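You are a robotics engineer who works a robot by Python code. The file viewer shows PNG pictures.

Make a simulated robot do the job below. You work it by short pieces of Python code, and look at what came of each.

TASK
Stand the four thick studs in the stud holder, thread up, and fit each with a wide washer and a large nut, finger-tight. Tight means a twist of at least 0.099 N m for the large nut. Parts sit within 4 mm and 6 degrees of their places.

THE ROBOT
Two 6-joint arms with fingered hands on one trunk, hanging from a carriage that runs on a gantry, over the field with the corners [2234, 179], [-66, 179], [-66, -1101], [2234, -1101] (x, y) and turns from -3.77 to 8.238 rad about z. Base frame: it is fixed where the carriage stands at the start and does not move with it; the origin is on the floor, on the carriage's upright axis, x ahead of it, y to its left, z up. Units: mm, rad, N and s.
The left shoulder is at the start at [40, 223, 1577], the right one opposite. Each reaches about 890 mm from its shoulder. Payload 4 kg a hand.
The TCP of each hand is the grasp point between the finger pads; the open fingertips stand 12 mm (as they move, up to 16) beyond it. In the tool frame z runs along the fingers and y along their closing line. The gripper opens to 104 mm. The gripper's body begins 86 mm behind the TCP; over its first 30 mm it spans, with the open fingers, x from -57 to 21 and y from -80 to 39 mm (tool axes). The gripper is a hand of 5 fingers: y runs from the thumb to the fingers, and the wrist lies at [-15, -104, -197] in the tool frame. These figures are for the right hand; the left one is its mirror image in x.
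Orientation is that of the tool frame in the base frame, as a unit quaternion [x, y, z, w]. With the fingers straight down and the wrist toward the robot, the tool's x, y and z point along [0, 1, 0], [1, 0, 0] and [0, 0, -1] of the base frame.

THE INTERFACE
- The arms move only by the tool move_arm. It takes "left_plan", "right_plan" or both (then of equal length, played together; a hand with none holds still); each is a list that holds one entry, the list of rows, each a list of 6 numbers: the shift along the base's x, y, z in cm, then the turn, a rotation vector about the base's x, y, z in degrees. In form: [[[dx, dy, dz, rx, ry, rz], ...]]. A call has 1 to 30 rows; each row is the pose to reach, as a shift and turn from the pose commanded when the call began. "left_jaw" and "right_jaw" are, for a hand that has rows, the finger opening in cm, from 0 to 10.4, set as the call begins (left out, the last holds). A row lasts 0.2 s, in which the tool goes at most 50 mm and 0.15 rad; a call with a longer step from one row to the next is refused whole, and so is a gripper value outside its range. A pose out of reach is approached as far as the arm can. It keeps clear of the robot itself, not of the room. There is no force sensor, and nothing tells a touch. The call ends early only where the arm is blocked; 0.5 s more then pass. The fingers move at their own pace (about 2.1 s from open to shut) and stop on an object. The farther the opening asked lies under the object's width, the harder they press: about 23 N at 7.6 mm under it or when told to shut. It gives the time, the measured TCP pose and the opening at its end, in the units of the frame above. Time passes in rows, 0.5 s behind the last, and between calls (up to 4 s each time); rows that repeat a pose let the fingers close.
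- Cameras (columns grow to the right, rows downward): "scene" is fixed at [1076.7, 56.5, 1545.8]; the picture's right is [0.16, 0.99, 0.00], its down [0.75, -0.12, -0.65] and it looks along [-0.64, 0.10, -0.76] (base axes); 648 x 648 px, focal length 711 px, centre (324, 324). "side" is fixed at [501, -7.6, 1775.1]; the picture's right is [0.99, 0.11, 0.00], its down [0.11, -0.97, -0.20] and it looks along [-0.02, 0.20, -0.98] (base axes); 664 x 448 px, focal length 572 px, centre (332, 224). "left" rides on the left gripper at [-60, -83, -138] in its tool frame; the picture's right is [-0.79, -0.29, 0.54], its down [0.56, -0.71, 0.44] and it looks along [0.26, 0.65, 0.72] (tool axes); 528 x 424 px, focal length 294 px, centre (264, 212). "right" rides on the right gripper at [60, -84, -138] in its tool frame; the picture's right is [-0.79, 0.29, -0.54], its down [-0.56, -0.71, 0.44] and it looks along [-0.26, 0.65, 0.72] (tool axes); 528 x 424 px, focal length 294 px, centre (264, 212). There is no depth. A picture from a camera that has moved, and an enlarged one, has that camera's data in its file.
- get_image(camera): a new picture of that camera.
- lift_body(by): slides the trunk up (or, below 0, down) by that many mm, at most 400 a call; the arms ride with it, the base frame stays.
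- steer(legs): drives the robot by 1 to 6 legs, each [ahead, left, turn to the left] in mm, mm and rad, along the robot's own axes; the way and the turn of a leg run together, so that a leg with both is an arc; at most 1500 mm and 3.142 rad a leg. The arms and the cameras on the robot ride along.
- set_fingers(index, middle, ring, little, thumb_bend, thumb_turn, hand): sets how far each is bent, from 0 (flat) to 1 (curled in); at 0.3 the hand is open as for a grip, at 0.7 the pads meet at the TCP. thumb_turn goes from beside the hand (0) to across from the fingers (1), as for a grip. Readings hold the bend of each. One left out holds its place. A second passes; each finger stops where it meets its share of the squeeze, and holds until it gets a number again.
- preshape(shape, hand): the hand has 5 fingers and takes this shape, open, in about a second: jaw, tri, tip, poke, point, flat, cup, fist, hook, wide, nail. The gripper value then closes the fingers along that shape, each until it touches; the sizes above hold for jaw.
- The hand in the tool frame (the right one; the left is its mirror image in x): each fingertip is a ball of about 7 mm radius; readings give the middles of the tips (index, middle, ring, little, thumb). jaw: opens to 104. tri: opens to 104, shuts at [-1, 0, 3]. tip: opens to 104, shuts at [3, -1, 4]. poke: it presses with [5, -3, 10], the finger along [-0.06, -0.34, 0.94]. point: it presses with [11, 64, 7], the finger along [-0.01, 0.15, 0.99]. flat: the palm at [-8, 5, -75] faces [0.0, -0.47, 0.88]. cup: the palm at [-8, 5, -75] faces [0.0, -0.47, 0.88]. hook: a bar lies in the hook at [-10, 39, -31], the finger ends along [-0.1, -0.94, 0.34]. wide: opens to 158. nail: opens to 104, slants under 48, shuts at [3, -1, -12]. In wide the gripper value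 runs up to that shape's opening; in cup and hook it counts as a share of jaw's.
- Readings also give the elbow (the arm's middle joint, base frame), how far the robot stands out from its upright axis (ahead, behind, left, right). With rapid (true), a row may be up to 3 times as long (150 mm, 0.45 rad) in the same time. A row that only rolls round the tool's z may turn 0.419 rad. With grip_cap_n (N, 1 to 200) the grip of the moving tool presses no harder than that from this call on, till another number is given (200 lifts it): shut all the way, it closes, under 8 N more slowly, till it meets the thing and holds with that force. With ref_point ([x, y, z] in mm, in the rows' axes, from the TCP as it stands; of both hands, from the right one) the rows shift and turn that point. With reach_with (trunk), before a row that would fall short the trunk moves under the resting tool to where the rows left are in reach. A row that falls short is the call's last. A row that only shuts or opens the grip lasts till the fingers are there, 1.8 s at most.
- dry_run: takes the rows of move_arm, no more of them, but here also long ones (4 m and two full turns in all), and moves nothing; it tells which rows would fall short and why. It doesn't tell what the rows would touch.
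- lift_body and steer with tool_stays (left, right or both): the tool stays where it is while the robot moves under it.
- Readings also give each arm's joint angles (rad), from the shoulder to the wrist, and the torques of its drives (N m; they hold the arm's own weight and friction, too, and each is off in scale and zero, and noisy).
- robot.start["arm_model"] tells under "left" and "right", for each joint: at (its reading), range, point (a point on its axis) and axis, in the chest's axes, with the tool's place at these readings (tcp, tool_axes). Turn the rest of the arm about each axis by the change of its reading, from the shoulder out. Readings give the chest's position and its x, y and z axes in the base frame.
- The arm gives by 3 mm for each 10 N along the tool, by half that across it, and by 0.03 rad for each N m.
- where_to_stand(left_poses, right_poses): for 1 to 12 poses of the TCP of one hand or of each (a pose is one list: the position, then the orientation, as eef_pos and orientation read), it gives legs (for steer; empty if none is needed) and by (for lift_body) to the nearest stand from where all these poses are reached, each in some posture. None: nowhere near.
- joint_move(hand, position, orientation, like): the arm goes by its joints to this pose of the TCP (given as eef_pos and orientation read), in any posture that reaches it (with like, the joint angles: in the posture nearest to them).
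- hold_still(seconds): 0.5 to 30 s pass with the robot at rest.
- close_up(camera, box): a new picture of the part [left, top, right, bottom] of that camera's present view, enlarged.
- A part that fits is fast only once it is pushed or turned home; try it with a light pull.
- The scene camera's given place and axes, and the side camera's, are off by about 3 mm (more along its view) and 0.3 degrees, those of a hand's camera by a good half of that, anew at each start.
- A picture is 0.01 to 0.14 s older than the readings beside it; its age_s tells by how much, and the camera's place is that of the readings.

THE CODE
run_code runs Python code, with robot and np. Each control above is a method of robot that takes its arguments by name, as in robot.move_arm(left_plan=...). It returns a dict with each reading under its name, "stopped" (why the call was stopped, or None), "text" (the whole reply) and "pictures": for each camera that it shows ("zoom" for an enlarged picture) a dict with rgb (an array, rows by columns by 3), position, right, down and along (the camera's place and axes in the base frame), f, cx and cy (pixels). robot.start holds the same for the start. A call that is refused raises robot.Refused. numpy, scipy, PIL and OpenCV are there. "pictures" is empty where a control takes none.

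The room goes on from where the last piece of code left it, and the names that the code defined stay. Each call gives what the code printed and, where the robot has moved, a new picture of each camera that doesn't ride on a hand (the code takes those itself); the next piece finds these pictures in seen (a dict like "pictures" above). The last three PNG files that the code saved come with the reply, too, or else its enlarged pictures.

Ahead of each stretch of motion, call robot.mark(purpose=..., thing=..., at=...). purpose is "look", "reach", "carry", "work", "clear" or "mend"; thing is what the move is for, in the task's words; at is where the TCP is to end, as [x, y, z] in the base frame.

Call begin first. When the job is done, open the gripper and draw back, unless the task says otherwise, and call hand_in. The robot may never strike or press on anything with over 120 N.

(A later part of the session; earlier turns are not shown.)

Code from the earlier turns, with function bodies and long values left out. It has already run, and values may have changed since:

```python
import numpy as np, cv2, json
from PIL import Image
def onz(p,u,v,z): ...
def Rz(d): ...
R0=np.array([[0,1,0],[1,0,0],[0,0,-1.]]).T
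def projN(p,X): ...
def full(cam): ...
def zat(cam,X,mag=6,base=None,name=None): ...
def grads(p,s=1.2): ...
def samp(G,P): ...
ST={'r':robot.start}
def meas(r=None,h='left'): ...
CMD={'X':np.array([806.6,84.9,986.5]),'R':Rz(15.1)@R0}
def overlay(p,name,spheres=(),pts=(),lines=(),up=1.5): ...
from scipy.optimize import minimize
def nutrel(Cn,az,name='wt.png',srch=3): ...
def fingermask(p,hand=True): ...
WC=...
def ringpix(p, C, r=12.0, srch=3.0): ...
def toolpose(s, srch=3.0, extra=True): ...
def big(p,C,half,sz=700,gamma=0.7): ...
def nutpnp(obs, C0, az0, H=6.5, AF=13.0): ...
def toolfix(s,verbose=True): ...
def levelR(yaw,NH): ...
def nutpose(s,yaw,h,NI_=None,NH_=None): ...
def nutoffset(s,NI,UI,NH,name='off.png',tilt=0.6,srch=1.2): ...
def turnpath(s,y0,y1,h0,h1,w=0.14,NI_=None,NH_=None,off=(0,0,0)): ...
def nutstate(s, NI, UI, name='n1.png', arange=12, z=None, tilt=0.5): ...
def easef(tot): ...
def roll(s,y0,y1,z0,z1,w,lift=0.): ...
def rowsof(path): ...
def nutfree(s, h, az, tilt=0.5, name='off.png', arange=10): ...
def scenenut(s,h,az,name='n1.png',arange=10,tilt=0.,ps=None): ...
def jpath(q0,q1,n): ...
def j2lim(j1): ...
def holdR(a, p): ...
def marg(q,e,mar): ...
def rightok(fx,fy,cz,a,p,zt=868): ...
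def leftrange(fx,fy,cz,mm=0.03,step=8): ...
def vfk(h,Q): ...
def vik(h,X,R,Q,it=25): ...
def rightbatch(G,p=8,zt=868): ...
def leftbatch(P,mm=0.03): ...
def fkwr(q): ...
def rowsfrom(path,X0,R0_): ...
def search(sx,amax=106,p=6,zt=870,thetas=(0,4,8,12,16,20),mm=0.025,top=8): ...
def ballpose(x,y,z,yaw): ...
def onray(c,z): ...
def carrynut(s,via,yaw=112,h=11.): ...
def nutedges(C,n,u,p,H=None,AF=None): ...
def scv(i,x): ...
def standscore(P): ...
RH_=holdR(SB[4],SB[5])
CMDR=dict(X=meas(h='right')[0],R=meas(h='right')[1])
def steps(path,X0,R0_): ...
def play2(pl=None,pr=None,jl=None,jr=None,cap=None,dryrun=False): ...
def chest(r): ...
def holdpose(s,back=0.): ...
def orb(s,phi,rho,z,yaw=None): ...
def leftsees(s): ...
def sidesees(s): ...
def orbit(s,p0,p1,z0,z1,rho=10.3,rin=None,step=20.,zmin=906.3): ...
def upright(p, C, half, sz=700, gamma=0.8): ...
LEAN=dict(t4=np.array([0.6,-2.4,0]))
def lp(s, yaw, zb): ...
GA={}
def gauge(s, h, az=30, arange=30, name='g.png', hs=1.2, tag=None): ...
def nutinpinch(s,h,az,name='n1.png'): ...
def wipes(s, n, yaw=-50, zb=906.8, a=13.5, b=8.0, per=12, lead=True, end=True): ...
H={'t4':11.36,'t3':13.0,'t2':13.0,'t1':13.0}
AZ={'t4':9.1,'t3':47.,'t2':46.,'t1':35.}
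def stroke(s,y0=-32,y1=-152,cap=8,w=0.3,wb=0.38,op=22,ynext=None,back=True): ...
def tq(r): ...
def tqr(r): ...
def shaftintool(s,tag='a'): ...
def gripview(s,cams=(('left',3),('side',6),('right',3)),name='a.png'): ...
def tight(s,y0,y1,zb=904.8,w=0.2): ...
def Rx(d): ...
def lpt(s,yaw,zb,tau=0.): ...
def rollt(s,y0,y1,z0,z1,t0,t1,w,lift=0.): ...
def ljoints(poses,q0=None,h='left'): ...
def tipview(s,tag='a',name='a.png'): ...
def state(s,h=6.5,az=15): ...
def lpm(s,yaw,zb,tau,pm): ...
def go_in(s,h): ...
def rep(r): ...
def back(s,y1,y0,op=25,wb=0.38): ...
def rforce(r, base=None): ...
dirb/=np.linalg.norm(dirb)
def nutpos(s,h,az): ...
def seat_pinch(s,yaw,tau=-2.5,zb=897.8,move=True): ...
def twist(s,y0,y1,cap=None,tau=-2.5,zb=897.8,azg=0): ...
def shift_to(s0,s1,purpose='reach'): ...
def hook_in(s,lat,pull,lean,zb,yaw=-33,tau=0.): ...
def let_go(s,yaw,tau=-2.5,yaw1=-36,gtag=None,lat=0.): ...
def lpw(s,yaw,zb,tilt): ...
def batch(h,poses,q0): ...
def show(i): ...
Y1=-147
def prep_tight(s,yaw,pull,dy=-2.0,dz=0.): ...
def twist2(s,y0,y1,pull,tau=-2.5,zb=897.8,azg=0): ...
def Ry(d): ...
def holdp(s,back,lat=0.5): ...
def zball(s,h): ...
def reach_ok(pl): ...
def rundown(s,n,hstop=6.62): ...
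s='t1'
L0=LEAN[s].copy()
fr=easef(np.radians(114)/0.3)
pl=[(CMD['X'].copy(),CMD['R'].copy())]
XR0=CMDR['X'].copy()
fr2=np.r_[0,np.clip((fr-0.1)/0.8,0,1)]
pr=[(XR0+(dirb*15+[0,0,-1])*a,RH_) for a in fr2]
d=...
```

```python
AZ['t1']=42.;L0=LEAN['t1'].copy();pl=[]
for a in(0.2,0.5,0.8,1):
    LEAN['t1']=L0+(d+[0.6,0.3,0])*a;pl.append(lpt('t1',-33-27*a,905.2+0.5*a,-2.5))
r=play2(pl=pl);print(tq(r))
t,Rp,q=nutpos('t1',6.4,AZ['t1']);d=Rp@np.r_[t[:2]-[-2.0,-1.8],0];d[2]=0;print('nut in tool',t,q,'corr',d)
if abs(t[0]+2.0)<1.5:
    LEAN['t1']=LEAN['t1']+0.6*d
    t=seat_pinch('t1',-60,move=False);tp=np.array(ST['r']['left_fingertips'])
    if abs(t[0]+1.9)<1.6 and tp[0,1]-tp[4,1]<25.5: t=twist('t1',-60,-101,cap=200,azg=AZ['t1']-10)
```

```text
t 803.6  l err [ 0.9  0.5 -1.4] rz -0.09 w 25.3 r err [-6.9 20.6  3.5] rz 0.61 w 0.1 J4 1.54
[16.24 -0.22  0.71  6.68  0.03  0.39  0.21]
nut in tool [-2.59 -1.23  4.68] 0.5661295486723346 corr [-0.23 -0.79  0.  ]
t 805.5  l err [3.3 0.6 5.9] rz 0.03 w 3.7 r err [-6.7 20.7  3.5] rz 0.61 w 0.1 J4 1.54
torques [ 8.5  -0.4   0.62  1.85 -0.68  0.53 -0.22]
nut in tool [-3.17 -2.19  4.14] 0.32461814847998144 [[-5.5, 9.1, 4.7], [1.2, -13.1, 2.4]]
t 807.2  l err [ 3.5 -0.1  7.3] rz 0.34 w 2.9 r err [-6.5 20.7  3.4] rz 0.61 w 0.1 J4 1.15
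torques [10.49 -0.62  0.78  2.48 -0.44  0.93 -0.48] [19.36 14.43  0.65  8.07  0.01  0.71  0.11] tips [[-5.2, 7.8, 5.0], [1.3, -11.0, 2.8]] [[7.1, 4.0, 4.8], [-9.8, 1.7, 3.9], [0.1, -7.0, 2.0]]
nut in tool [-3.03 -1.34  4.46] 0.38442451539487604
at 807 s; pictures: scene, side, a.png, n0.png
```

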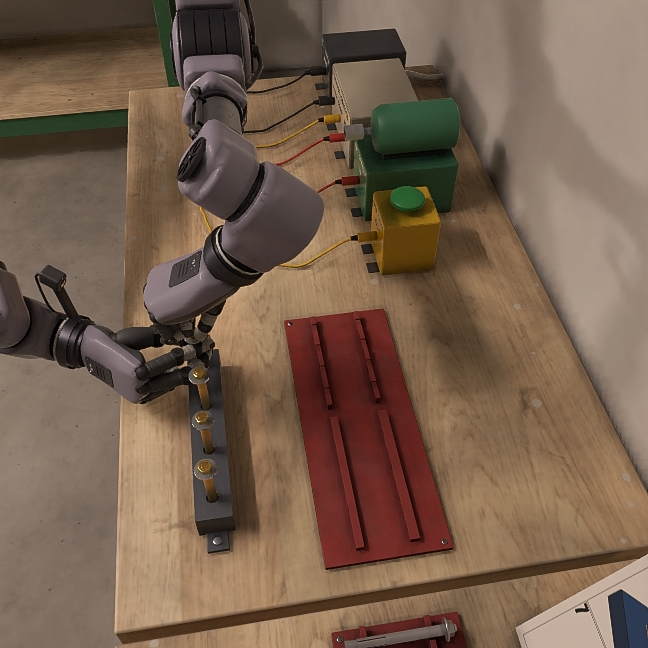

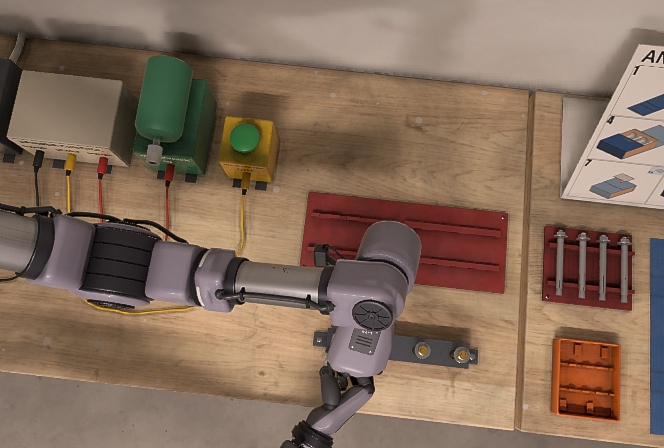

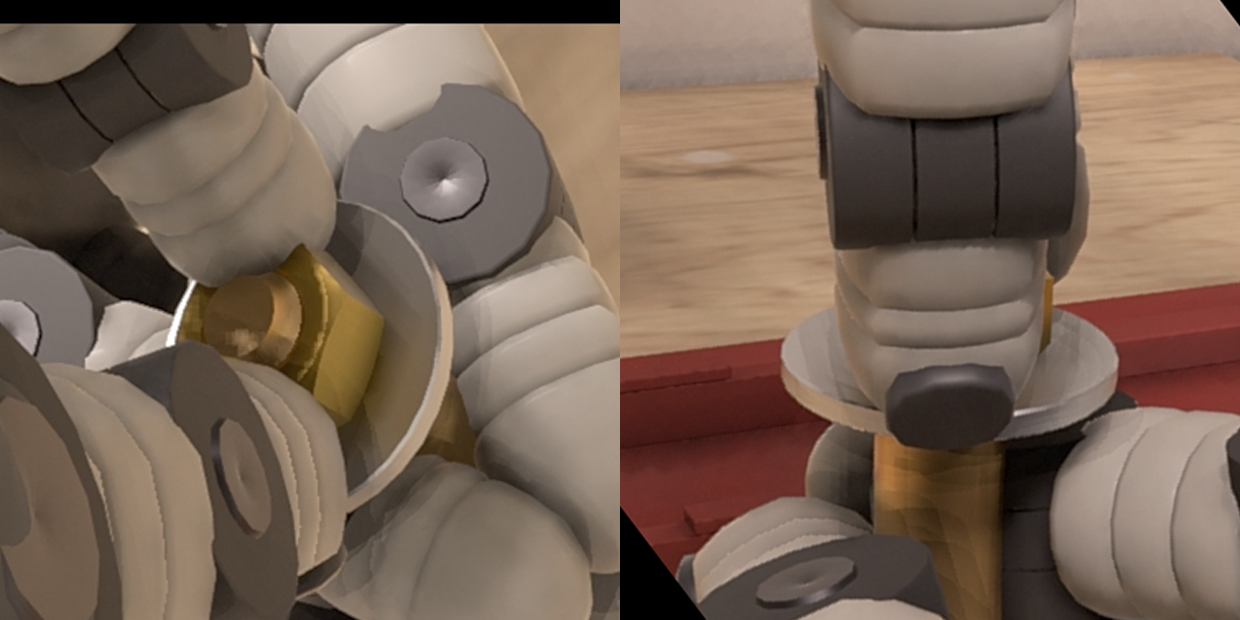

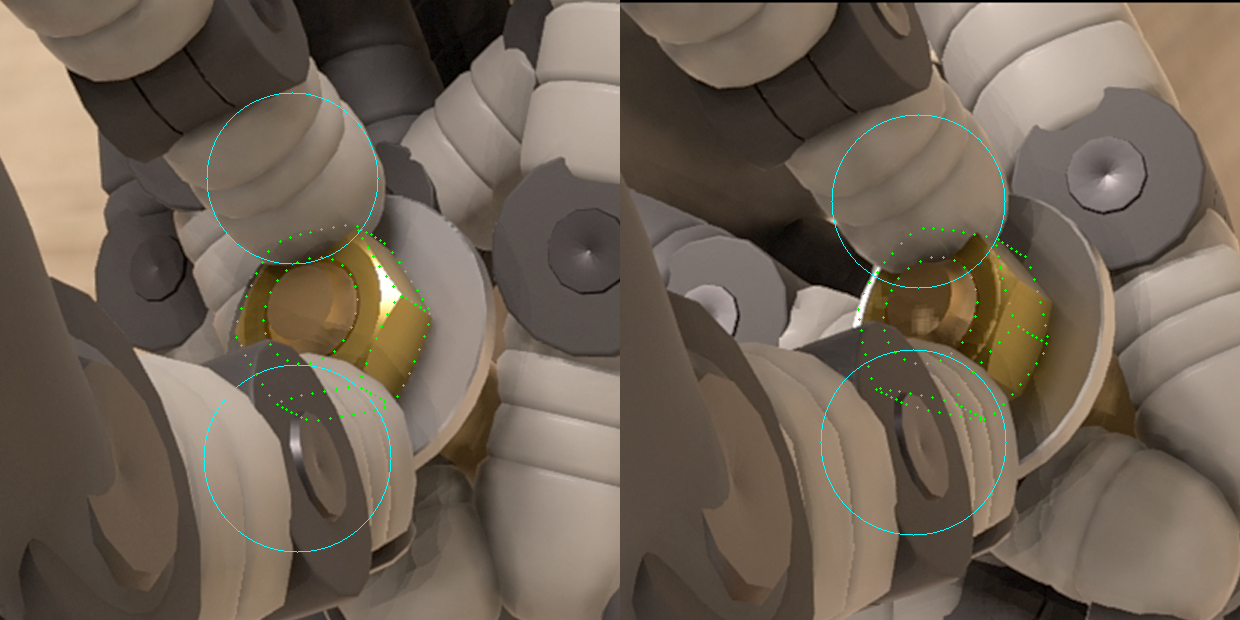

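```python
LEAN['t1']=LEAN['t1']+[1.2,0,0]
pl=[lpt('t1',-101,905.0,-2.5)]+rollt('t1',-101,-39,905.9,905.6,-2.5,-2.5,0.3)
r=play2(pl=pl,jl=25)
h,az,img=gauge('t1',6.3,az=30,arange=30,hs=0.5,tag='b');AZ['t1']=az
def protr(tag):
    # height of the stud's flat tip over the rim of the nut's hole, from two fitted coaxial circles
    p,W,n,x=GA[tag];gx,gy=grads(p,0.9);o=p['position'];d=(W-o)/np.linalg.norm(W-o);side=np.cross(d,[0,0,1.]);side/=np.linalg.norm(side);a=side-n*(side@n);a/=np.linalg.norm(a);b=np.cross(n,a)
    def ring(c,rad,th):
        e=np.cos(th)[:,None]*a+np.sin(th)[:,None]*b;Q=c+rad*e;U=projN(p,Q);t=projN(p,Q+0.1*np.cross(n,e))-U;t/=np.linalg.norm(t,axis=1)[:,None]
        return np.tanh(np.linalg.norm(samp(gx,U)*t[:,1:2]-samp(gy,U)*t[:,0:1],axis=-1)/0.06).mean()
    def fit(h0,r0,th):
        f=lambda v:-ring(W+n*v[0]+a*v[1],v[2],th)
        c=sorted([np.array([h0+i,x[2]+j,r0+k]) for i in np.arange(-.6,.61,.1) for j in np.arange(-.5,.51,.1) for k in(-.1,0,.1)],key=f)[:3]
        m=min([minimize(f,v,method='Nelder-Mead',options=dict(initial_simplex=np.vstack([v,v+0.05*np.eye(3)]),xatol=0.003,fatol=1e-5)) for v in c],key=lambda m:m.fun);return m.x,-m.fun
    t,q1=fit(x[0]+1.85,3.1,np.linspace(0,2*np.pi,90,endpoint=False));hh,q2=fit(x[0],4.35,np.linspace(np.pi-0.5,2*np.pi+0.5,70))
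    print(tag,'protrusion %.3f'%(t[0]-hh[0]),'tip',t,'%.2f'%q1,'hole',hh,'%.2f'%q2);return t[0]-hh[0]
for k in'abcd':protr(k)
ims=[]
for k in'abd':
    p,W,n,x=GA[k];ims.append(upright(p,W+[0,0,4],10,620))
Image.fromarray(np.hstack(ims)).save('a.png')
t,Rp,q=nutpos('t1',6.4,az);d=Rp@np.r_[t[:2]-[-1.8,-1.8],0];d[2]=0;print('nut in tool',t,q,'corr',d,tq(r))
```

```text
t 808.8  l err [ 0.9 -0.3  1.4] rz -0.07 w 26.6 r err [-6.9 20.4  3.7] rz 0.67 w 0.1 J4 1.65
gauge t1 height 6.52 az 9.7 side -0.30 sc 0.90 washer sc 0.90 axis [ 0.   -0.04  1.  ]
a protrusion 1.739 tip [ 8.31 -0.28  3.01] 0.86 hole [ 6.57 -0.31  4.44] 0.99
b protrusion 1.828 tip [ 8.27 -0.18  2.98] 0.86 hole [ 6.44 -0.18  4.42] 0.99
c protrusion 1.609 tip [ 7.66 -0.37  2.93] 0.84 hole [ 6.06 -0.24  4.25] 0.98
d protrusion 1.799 tip [ 8.11 -0.1   3.01] 0.84 hole [6.31 0.17 4.29] 0.99
nut in tool [-2.65 -2.71  4.46] 0.5237096914645382 corr [-1.24 -0.09  0.  ] [14.35 -2.43  0.74  6.73 -0.32  0.54  0.09]
at 809 s; pictures: scene, side, g.png, a.png, n0.png
```

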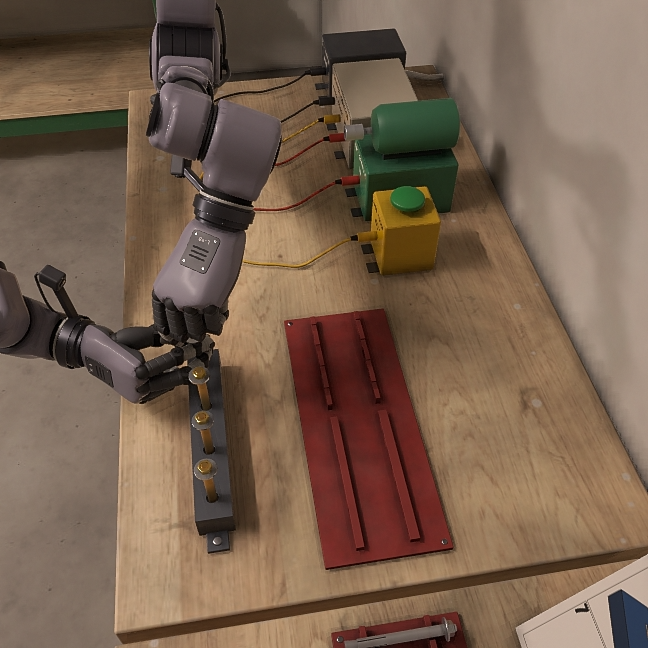

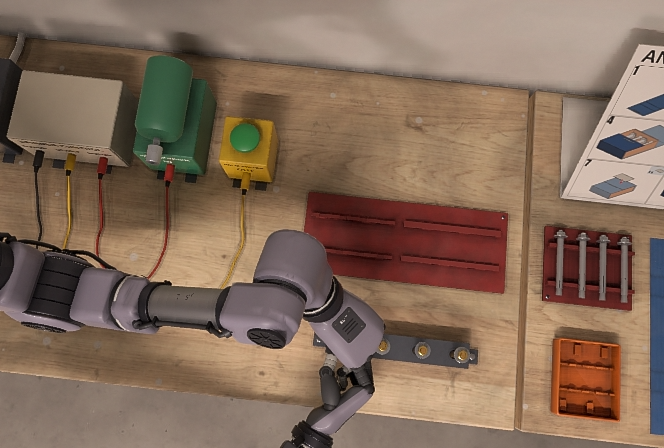

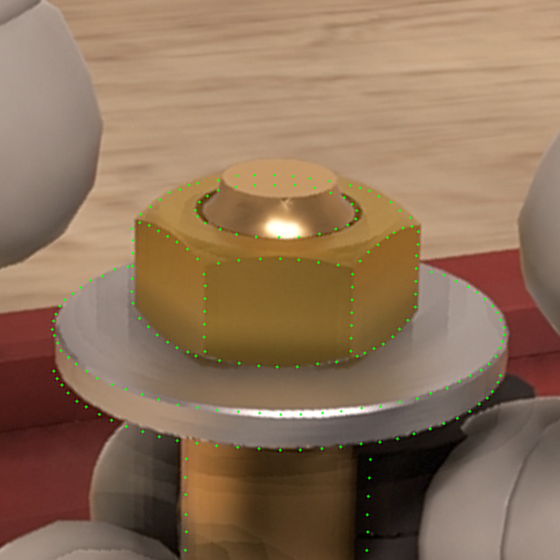

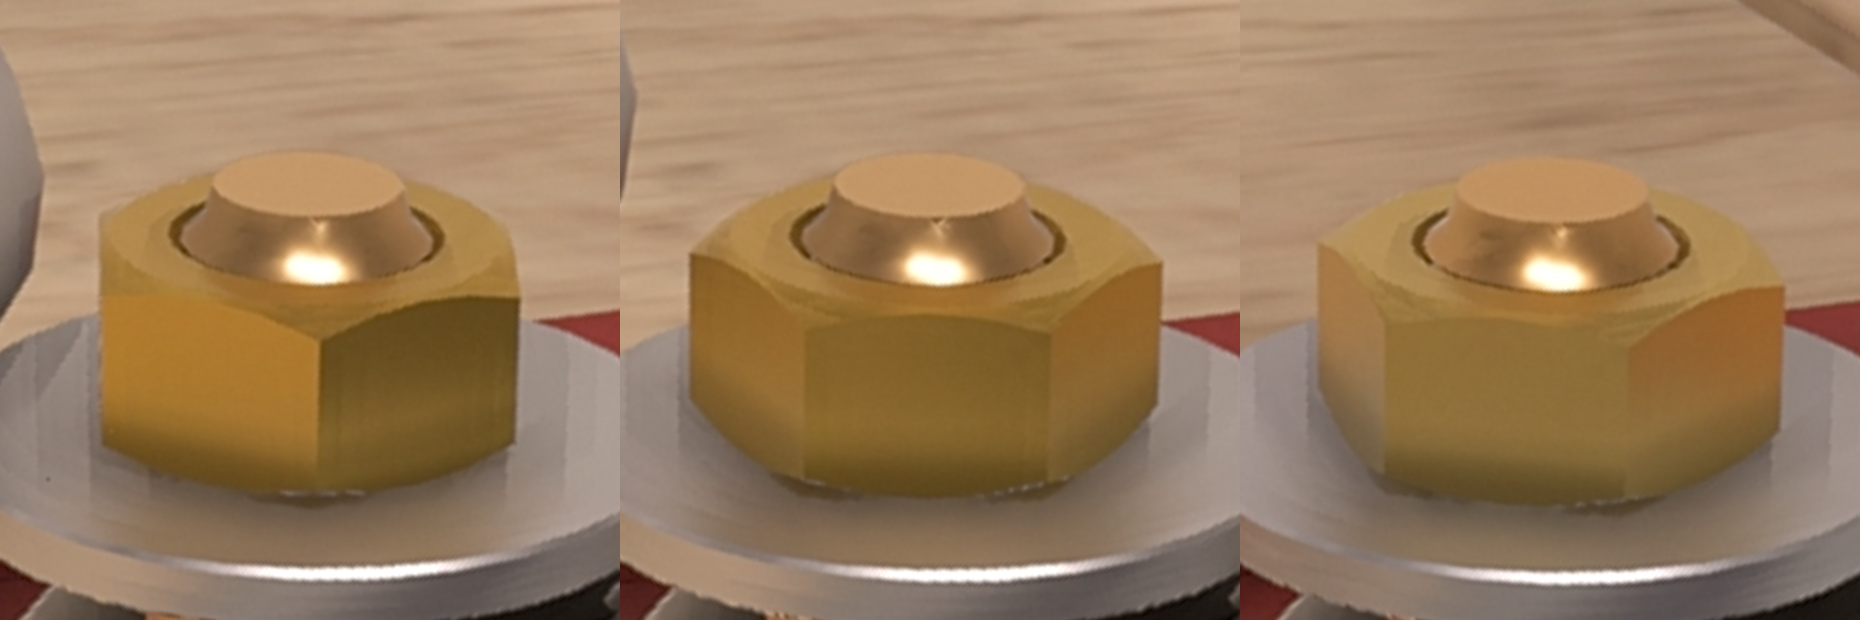

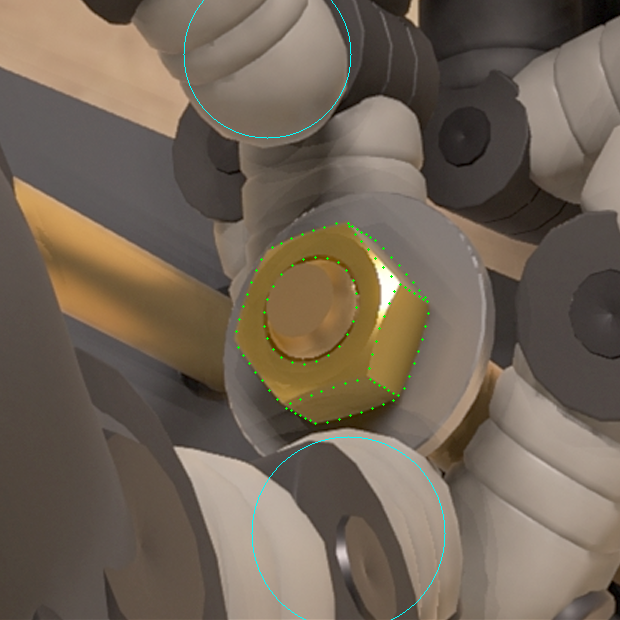

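```python
LEAN['t1']=LEAN['t1']+0.8*d
t=seat_pinch('t1',-39,move=False);tp=np.array(ST['r']['left_fingertips'])
if abs(t[0]+2.0)<1.6 and tp[0,1]-tp[4,1]<25.5: t=twist2('t1',-39,-77,4.0,azg=AZ['t1']-10)
```

```text
t 810.5  l err [ 1.9 -0.8  6.5] rz -0.07 w 9.1 r err [-6.8 20.5  3.6] rz 0.67 w 0.1 J4 1.65
torques [ 8.42 -1.63  0.77  2.72 -0.29 -0.01  0.01]
nut in tool [-1.88 -2.41  3.11] 0.3227836715197779 [[-6.5, 8.9, 3.8], [-0.6, -13.7, 3.5]]
t 812.4  l err [1.  1.1 6.1] rz 0.22 w 8.4 r err [-6.9 24.3  3.4] rz 0.60 w 0.1 J4 1.42
torques [12.1   0.36  0.81  3.29 -0.42  1.24 -0.44] [19.55 17.23  0.84  8.32  0.    0.3   0.12] tips [[-6.5, 8.9, 3.8], [-2.6, -10.7, 1.3]] [[7.4, 5.3, 4.5], [-9.8, 1.7, 3.9], [-0.4, -5.8, 1.8]]
nut in tool [-0.28 -2.12  2.4 ] 0.28927451334167753
at 812 s; pictures: scene, side, a.png, n0.png
```

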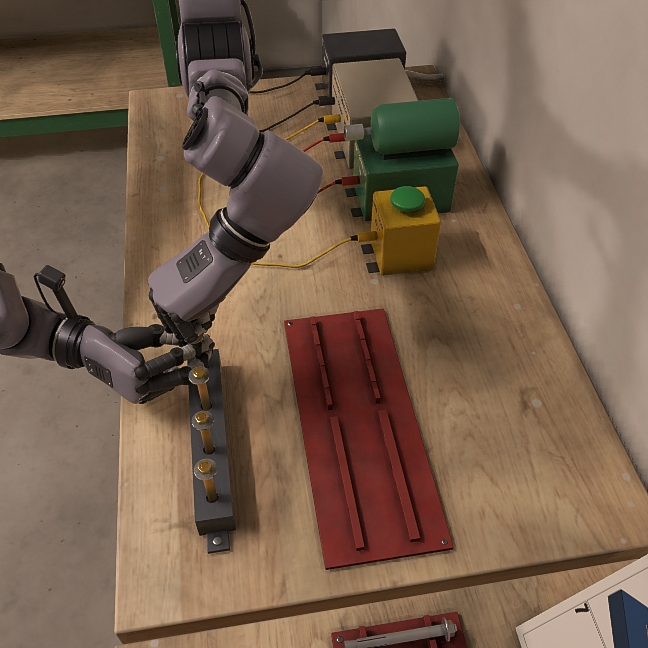

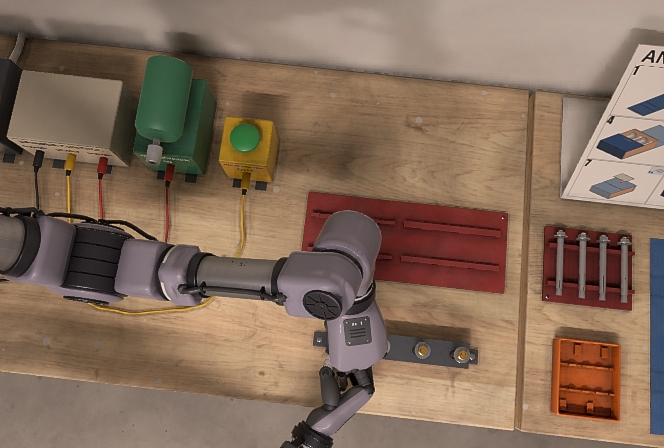

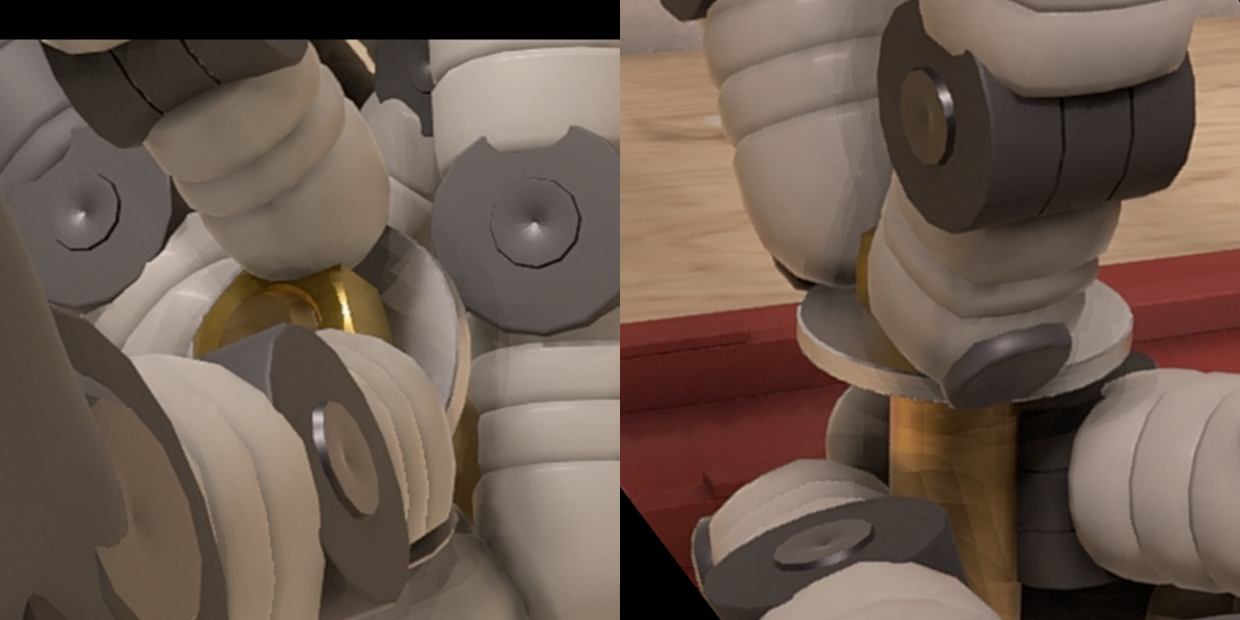

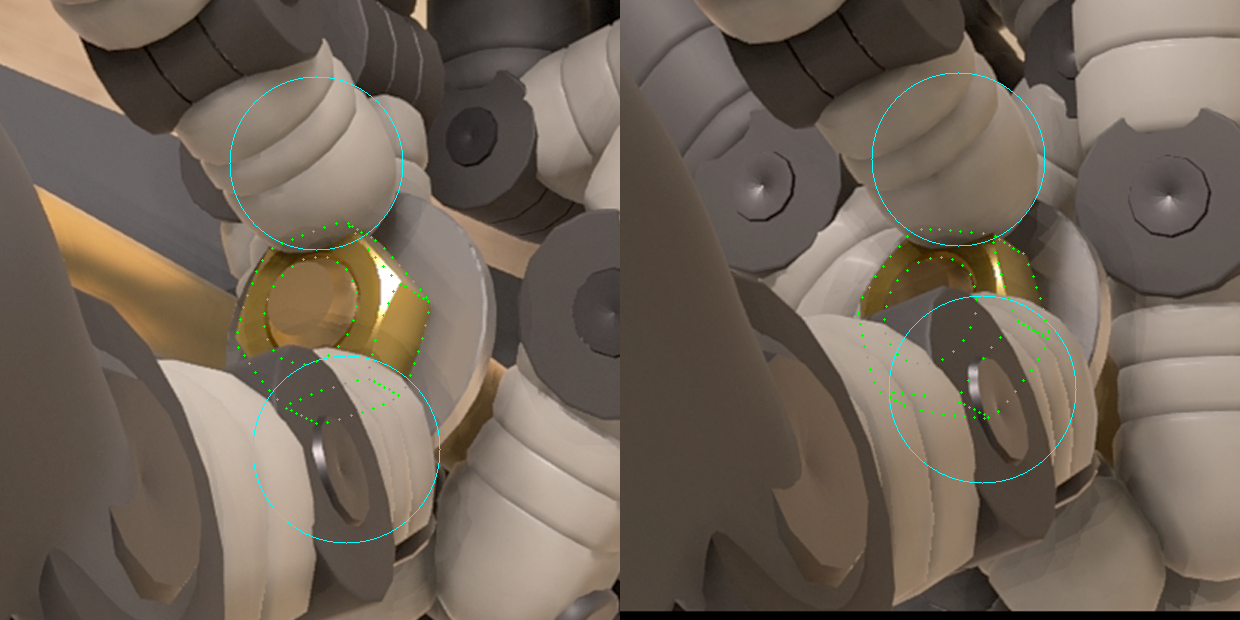

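```python
s='t1';Xup=lpt(s,-55,1030,0)[0]+[-15,10,0]
pl=[lpt(s,-77,903,-2.5),lpt(s,-77,905.5,-2.5)];X1=pl[-1][0]
for a in(0.04,0.16,0.36,0.6,0.82,0.95,1):
    pl.append((X1+(Xup-X1)*np.array([a*a,a*a,a]),Rz(-77+22*a)@R0@Rx(-2.5*(1-a))))
XR0=CMDR['X'].copy();XR1=holdp(s,-4,0.8)[0];fr2=[0,0,0,0,0.1,0.35,0.65,0.9,1]
pr=[(XR0+(XR1-XR0)*a,RH_) for a in fr2]
print(ljoints(pl)[:,[1,3,5,7]].T,steps(pl,CMD['X'],CMD['R']))
if play2(pl=pl,pr=pr,dryrun=True):
    robot.mark(purpose='clear',thing='large nut',at=[float(v) for v in Xup])
    r=play2(pl=pl,pr=pr,jl=50);print(r['right_joint angles'])
    for off in([0,0,0],[0,0,30],[20,0,0],[20,-20,20],[-30,0,40]):
        XR2=holdp(s,120,0.8)[0]+off;prr=[(XR1+(holdp(s,120,0.8)[0]-XR1)*a+np.array(off)*max(0,(a-0.3)/0.7),RH_) for a in(0,0.03,0.15,0.35,0.6,0.82,0.95,1)]
        print(off,end=' ');play2(pr=prr,dryrun=True)
```

```text
[[-0.04 -0.04 -0.04 -0.05 -0.06 -0.07 -0.09 -0.1  -0.1 ]
 [ 1.42  1.43  1.45  1.51  1.6   1.7   1.78  1.83  1.85]
 [-1.7  -1.71 -1.71 -1.73 -1.76 -1.81 -1.86 -1.89 -1.91]
 [ 0.22  0.22  0.22  0.21  0.2   0.18  0.17  0.16  0.16]] (np.float64(30.166351321028486), np.float64(0.09274605613821152))
DRY right hand would fall short: row 5 (row 5: the arm is stretched; short by 3.0 mm and 0.0 rad; the last pose is in reach with the trunk moved by -50.0 mm; with reach_with the robot looks for a place from which the rows are in reach)
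at 812 s; pictures: scene, side
```

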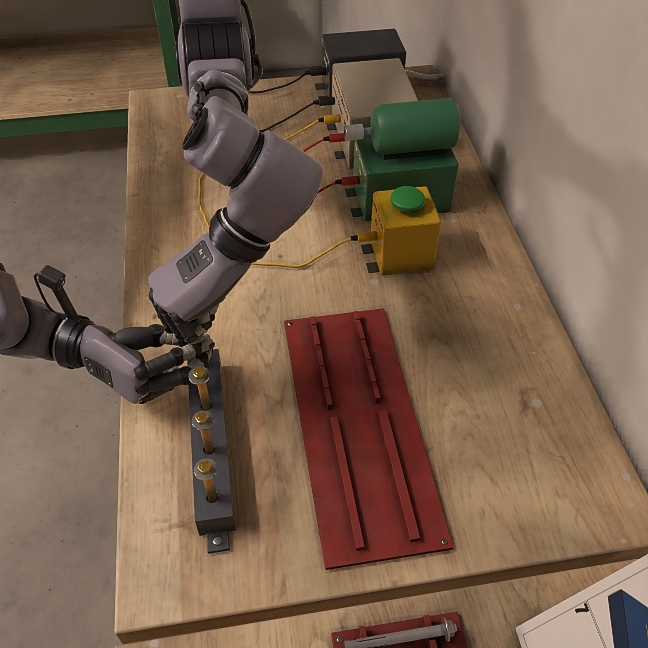

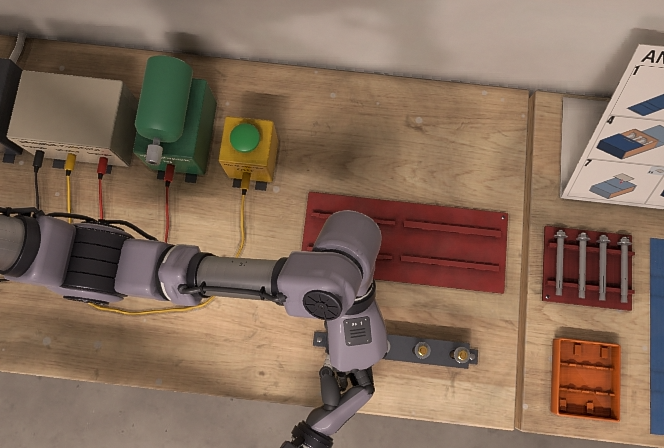

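```python
XRm,_=meas(None,'right');print(XRm,XR0,XR1,ST['r']['right_joint angles'])
for off in([0,-3,0],[0,-3,2],[-1,-4,3]):
    X=XRm+off;print(off,end=' ');play2(pr=[(XR0+(X-XR0)*a,RH_) for a in(0.25,0.6,0.9,1)],dryrun=True)
    for o2 in([0,0,0],[0,0,30],[-30,0,40]):
        Xe=X+dirb*115+[0,0,10];prr=[(XR0+(X-XR0)*a,RH_) for a in(0.25,0.6,0.9,1)]+[(X+(Xe-X)*a+np.array(o2)*max(0,(a-0.3)/0.7),RH_) for a in(0.03,0.15,0.35,0.6,0.82,0.95,1)]
        print('    ',o2,end=' ');play2(pr=prr,dryrun=True)
```

```text
[517.5   0.9 876.4] [524.39 -23.43 873.02] [519.29  -0.48 874.09] [0.737, -0.23, 0.0, 0.293, 1.662, -0.941, -0.656]
[0, -3, 0] DRY every row is in reach
     [0, 0, 0] DRY every row is in reach
     [0, 0, 30] DRY every row is in reach
     [-30, 0, 40] DRY every row is in reach
[0, -3, 2] DRY every row is in reach
     [0, 0, 0] DRY every row is in reach
     [0, 0, 30] DRY every row is in reach
     [-30, 0, 40] DRY every row is in reach
[-1, -4, 3] DRY every row is in reach
     [0, 0, 0] DRY every row is in reach
     [0, 0, 30] DRY every row is in reach
     [-30, 0, 40] DRY every row is in reach
at 812 s; pictures: scene, side
```

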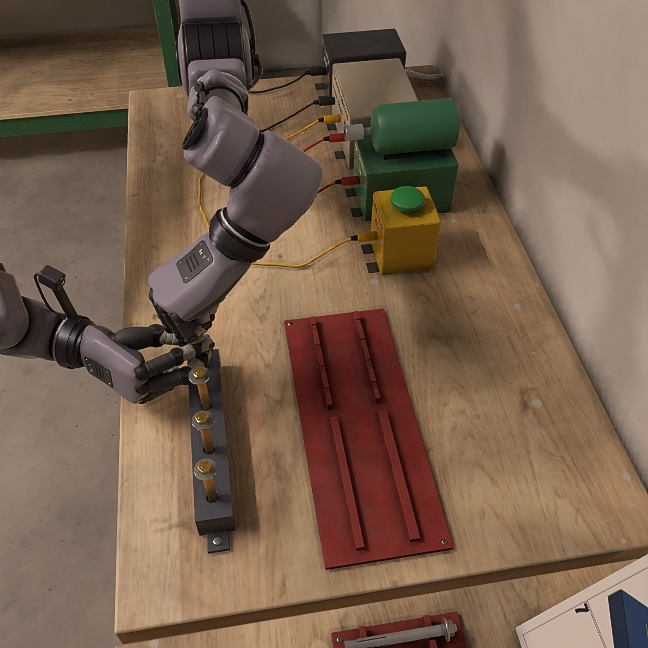

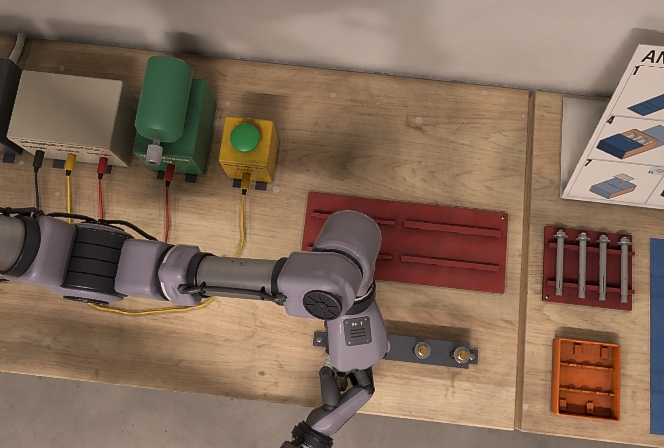

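```python
XR1=XRm+[0,-3,0];pr=[(XR0+(XR1-XR0)*a,RH_) for a in(0,0,0,0.05,0.25,0.5,0.75,0.92,1)]
if play2(pl=pl,pr=pr,dryrun=True):
    robot.mark(purpose='clear',thing='large nut',at=[float(v) for v in Xup])
    r=play2(pl=pl,pr=pr,jl=50);print(r['right_joint angles'],tqr(r))
    Xe=XR1+dirb*115+[0,0,10];o2=np.array([-20,0,25.])
    prr=[(XR1,RH_)]+[(XR1+(Xe-XR1)*a+o2*max(0,(a-0.3)/0.7),RH_) for a in(0.01,0.08,0.22,0.42,0.65,0.85,0.96,1)]
    if play2(pr=prr,dryrun=True):
        robot.mark(purpose='clear',thing='thick stud',at=[float(v) for v in prr[-1][0]])
        r=play2(pr=prr,jr=45);print(r['right_joint angles'])
```

```text
DRY right hand would fall short: row 5 (row 5: the arm is stretched; short by 6.0 mm and 0.0 rad; another posture of the arm reaches the last pose; with reach_with the robot looks for a place from which the rows are in reach)
at 812 s; pictures: scene, side
```

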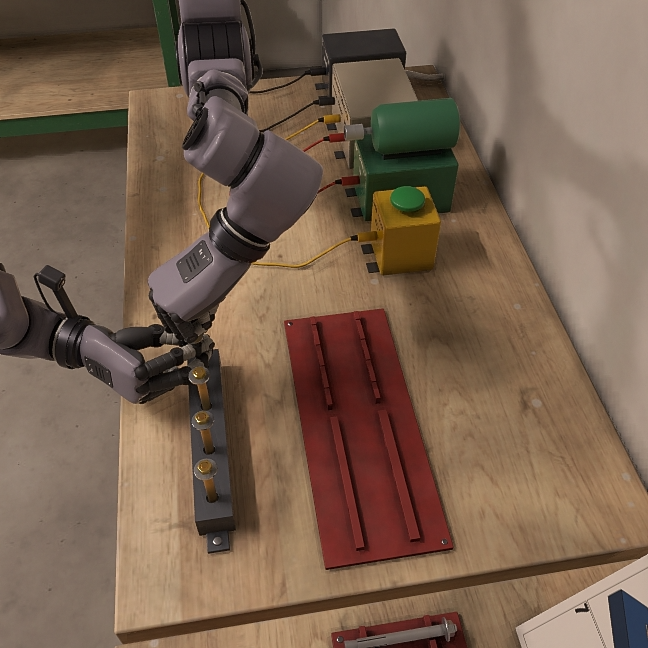

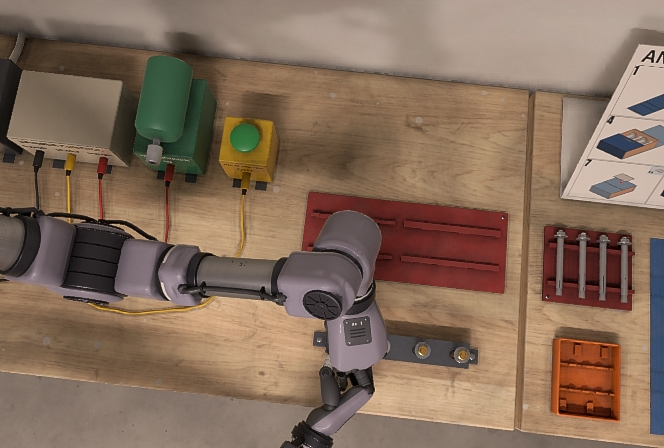

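```python
pl=[lpt(s,-77,903,-2.5),lpt(s,-77,905.5,-2.5)]+[(lpt(s,-77+10*a,905.5+24.5*a,-2.5*(1-a))[0]+[0,4*a*a,0],lpt(s,-77+10*a,905.5+24.5*a,-2.5*(1-a))[1]) for a in(0.15,0.45,0.75,0.93,1)]
pr=[(XR0+(XR1-XR0)*a,RH_) for a in(0,0,0,0.25,0.6,0.9,1)]
if play2(pl=pl,pr=pr,dryrun=True):
    robot.mark(purpose='clear',thing='large nut',at=[float(v) for v in pl[-1][0]])
    r=play2(pl=pl,pr=pr,jl=45);print(r['right_joint angles'],tqr(r))
    Xe=XR1+dirb*115+[0,0,10];o2=np.array([-20,0,70.]);fr=(0,0.01,0.08,0.22,0.38,0.56,0.74,0.88,0.97,1);up=[max(0,(a-0.3)/0.7)**1.3 for a in fr]
    prr=[(XR1+(Xe-XR1)*a+o2*u,RH_) for a,u in zip(fr,up)]
    XL0=CMD['X'].copy();pll=[(XL0+np.array([-25,15,95])*u,Rz(-67+10*u)@R0) for u in up]
    print(steps(pll,CMD['X'],CMD['R']),steps(prr,CMDR['X'],CMDR['R']))
    OKF=play2(pl=pll,pr=prr,dryrun=True)
    if OKF:
        robot.mark(purpose='clear',thing='thick stud',at=[float(v) for v in prr[-1][0]])
        r=play2(pl=pll,pr=prr,jr=42);print(r['right_joint angles'])
```

```text
DRY every row is in reach
t 815.1  l err [-0.4  0.7  0.9] rz 0.07 w 46.9 r err [-0.4  6.  -0.4] rz 0.31 w 0.1 J4 1.55
[0.757, -0.243, 0.0, 0.25, 1.679, -0.92, -0.688] [18.74 -0.46  0.26  6.52  0.87 -0.83 -0.03]
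(np.float64(26.91878183964629), np.float64(0.047278557583809645)) (np.float64(28.986856519619174), np.float64(0.0))
DRY right hand would fall short: row 6, 7, 8, 9, 10 (row 6: joint 3 at its end (1 is at the shoulder); short by 18.0 mm and 0.0 rad; another posture of the arm reaches the last pose; with reach_with the robot looks for a place from which the rows are in reach)
at 815 s; pictures: scene, side
```

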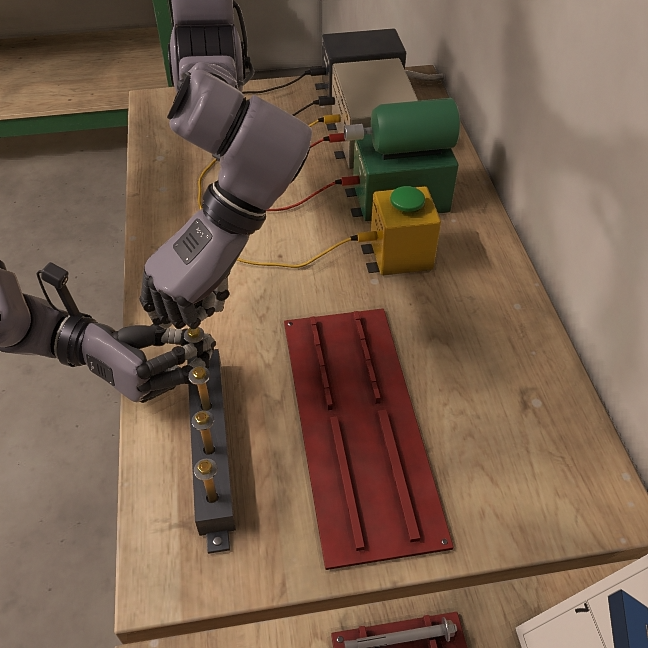

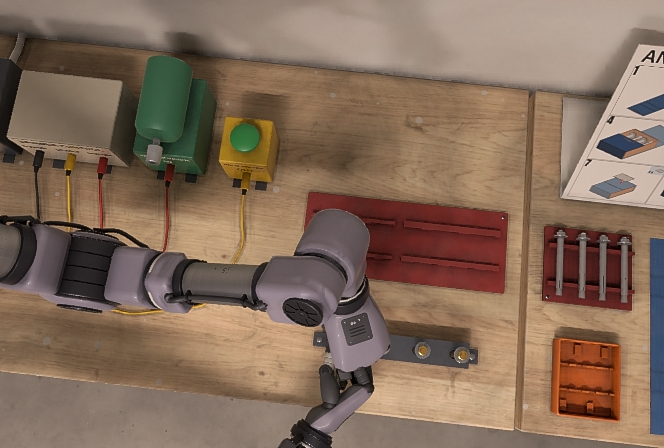

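```python
Xe=XR1+dirb*42+[0,0,2];prr=[(XR1+(Xe-XR1)*a,RH_) for a in(0,0.04,0.27,0.62,0.9,1)]
if play2(pr=prr,dryrun=True):
    robot.mark(purpose='clear',thing='thick stud',at=[float(v) for v in Xe])
    r=play2(pr=prr,jr=40);print(r['right_joint angles']);LEAN['t1']=np.zeros(3)
    X,R=meas(r,'right');print([X+R@np.array(r['right_fingertips'][i]) for i in(0,1,4)])
    base=full('right');ims=[]
    for s_ in('t1','t2','t3','t4'):
        p=zat('right',WC[s_]+[0,0,2],6,base)
        ims.append(upright(p,WC[s_]+[0,0,2],17,460) if p is not None else np.zeros((460,460,3),np.uint8))
    Image.fromarray(np.hstack(ims)).save('a.png');Image.fromarray(base['rgb']).resize((1056,848)).save('b.png')
```

```text
DRY every row is in reach
t 818.2  l err [-0.6 -1.   0.9] rz 0.07 w 46.9 r err [ 1.6  1.4 -1. ] rz 0.20 w 40.4 J4 1.55
[0.822, -0.171, 0.0, 0.141, 1.733, -0.991, -0.733]
[array([553.4 , -30.83, 884.59]), array([554.01, -33.29, 866.46]), array([500.14, -45.45, 877.4 ])]
at 818 s; pictures: scene, side, a.png, b.png
```

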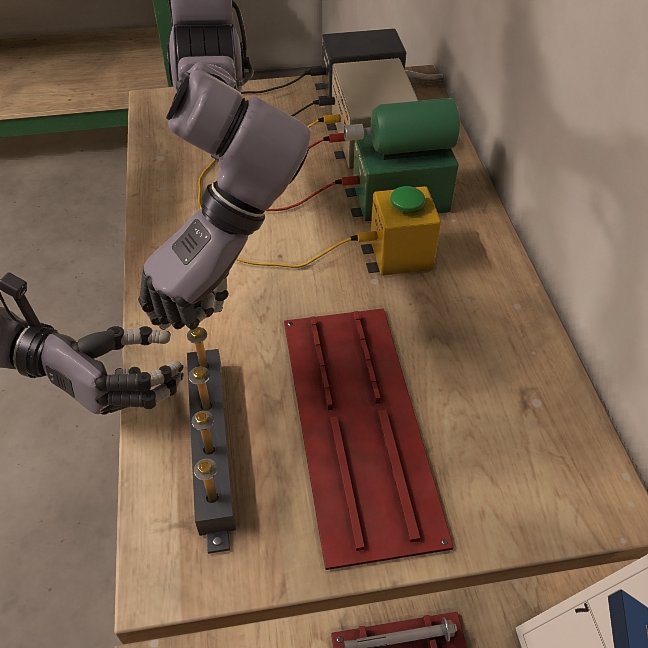

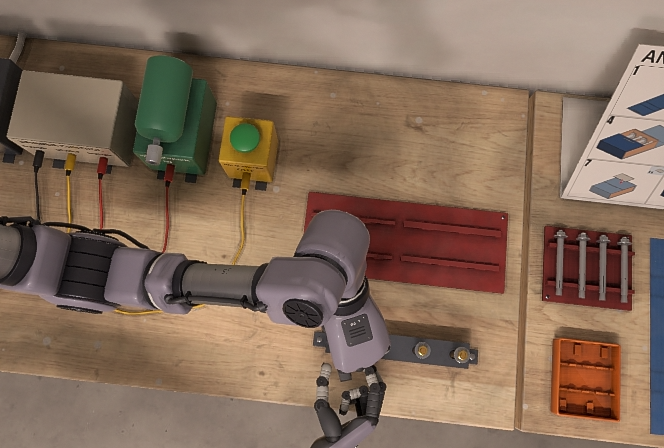

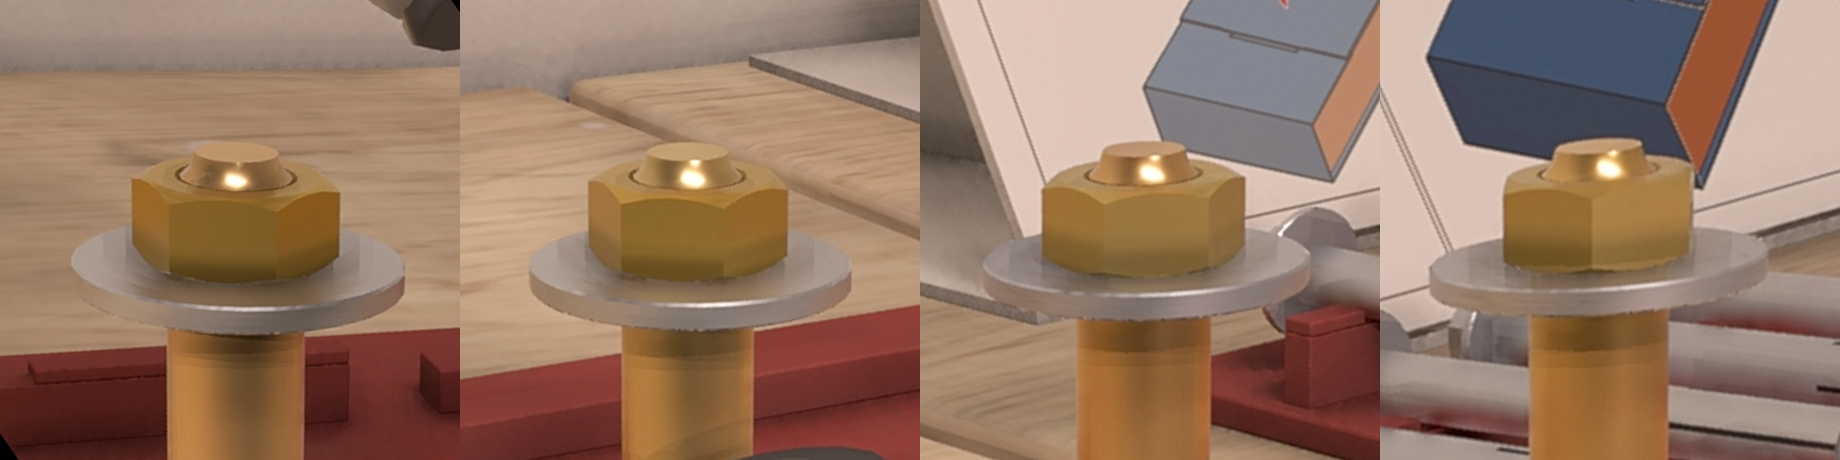

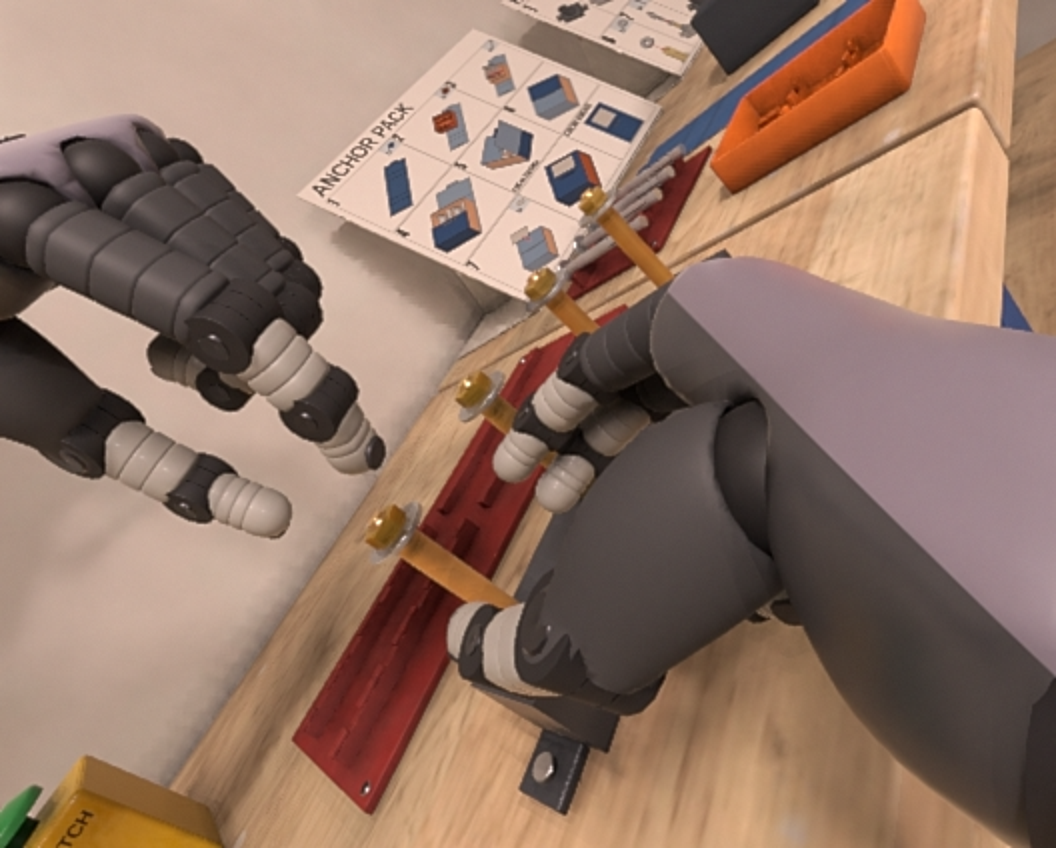

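```python
robot.mark(purpose='clear',thing='thick stud',at=[float(v) for v in CMD['X']+[0,0,140]])
r=robot.lift_body(by=140);ST['r']=r;print(r['stopped'],r['left_eef_pos'],r['right_eef_pos'],r['left_gripper_width'],r['right_gripper_width'])
for C in(CMD,CMDR): C['X']=C['X']+[0,0,140]
ims=[]
for cam,zf in(('scene',4),('right',2.2)):
    base=full(cam);p=zat(cam,np.array([610,-3,865.]),zf,base)
    if p is None: continue
    q=dict(p);pts=[]
    for s_ in WC:
        pts+=[WC[s_]+12*np.array([np.cos(a),np.sin(a),0]) for a in np.linspace(0,6.28,24)]+[np.r_[WC[s_][:2],z] for z in np.arange(836,895,5.)]
    overlay(q,'tmp.jpg',pts=pts,up=1.4);im=np.array(Image.open('tmp.jpg'));ims.append(cv2.resize(im,(int(im.shape[1]*860/im.shape[0]),860)))
Image.fromarray(np.hstack(ims)).save('a.png')
for s_ in('t1','t2','t3','t4'):
    p=zat('scene',WC[s_],6);uv,sc,P=ringpix(p,WC[s_],srch=3.5);W=onz(p,*uv,WC[s_][2]);print(s_,'scene off',(W-WC[s_])[:2],'sc %.2f'%sc)
s0=robot.start['pictures'];Image.fromarray(np.hstack([s0['scene']['rgb'],full('scene')['rgb']])).save('b.png')
```

```text
None [518.7, -5.1, 1073.0] [526.5, -42.9, 1017.5] 46.9 40.4
t1 scene off [0.3  0.37] sc 0.67
t2 scene off [-0.44  0.08] sc 0.85
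t3 scene off [0.15 1.04] sc 0.83
t4 scene off [-0.22  1.17] sc 0.78
at 820 s; pictures: scene, side, a.png, b.png
```

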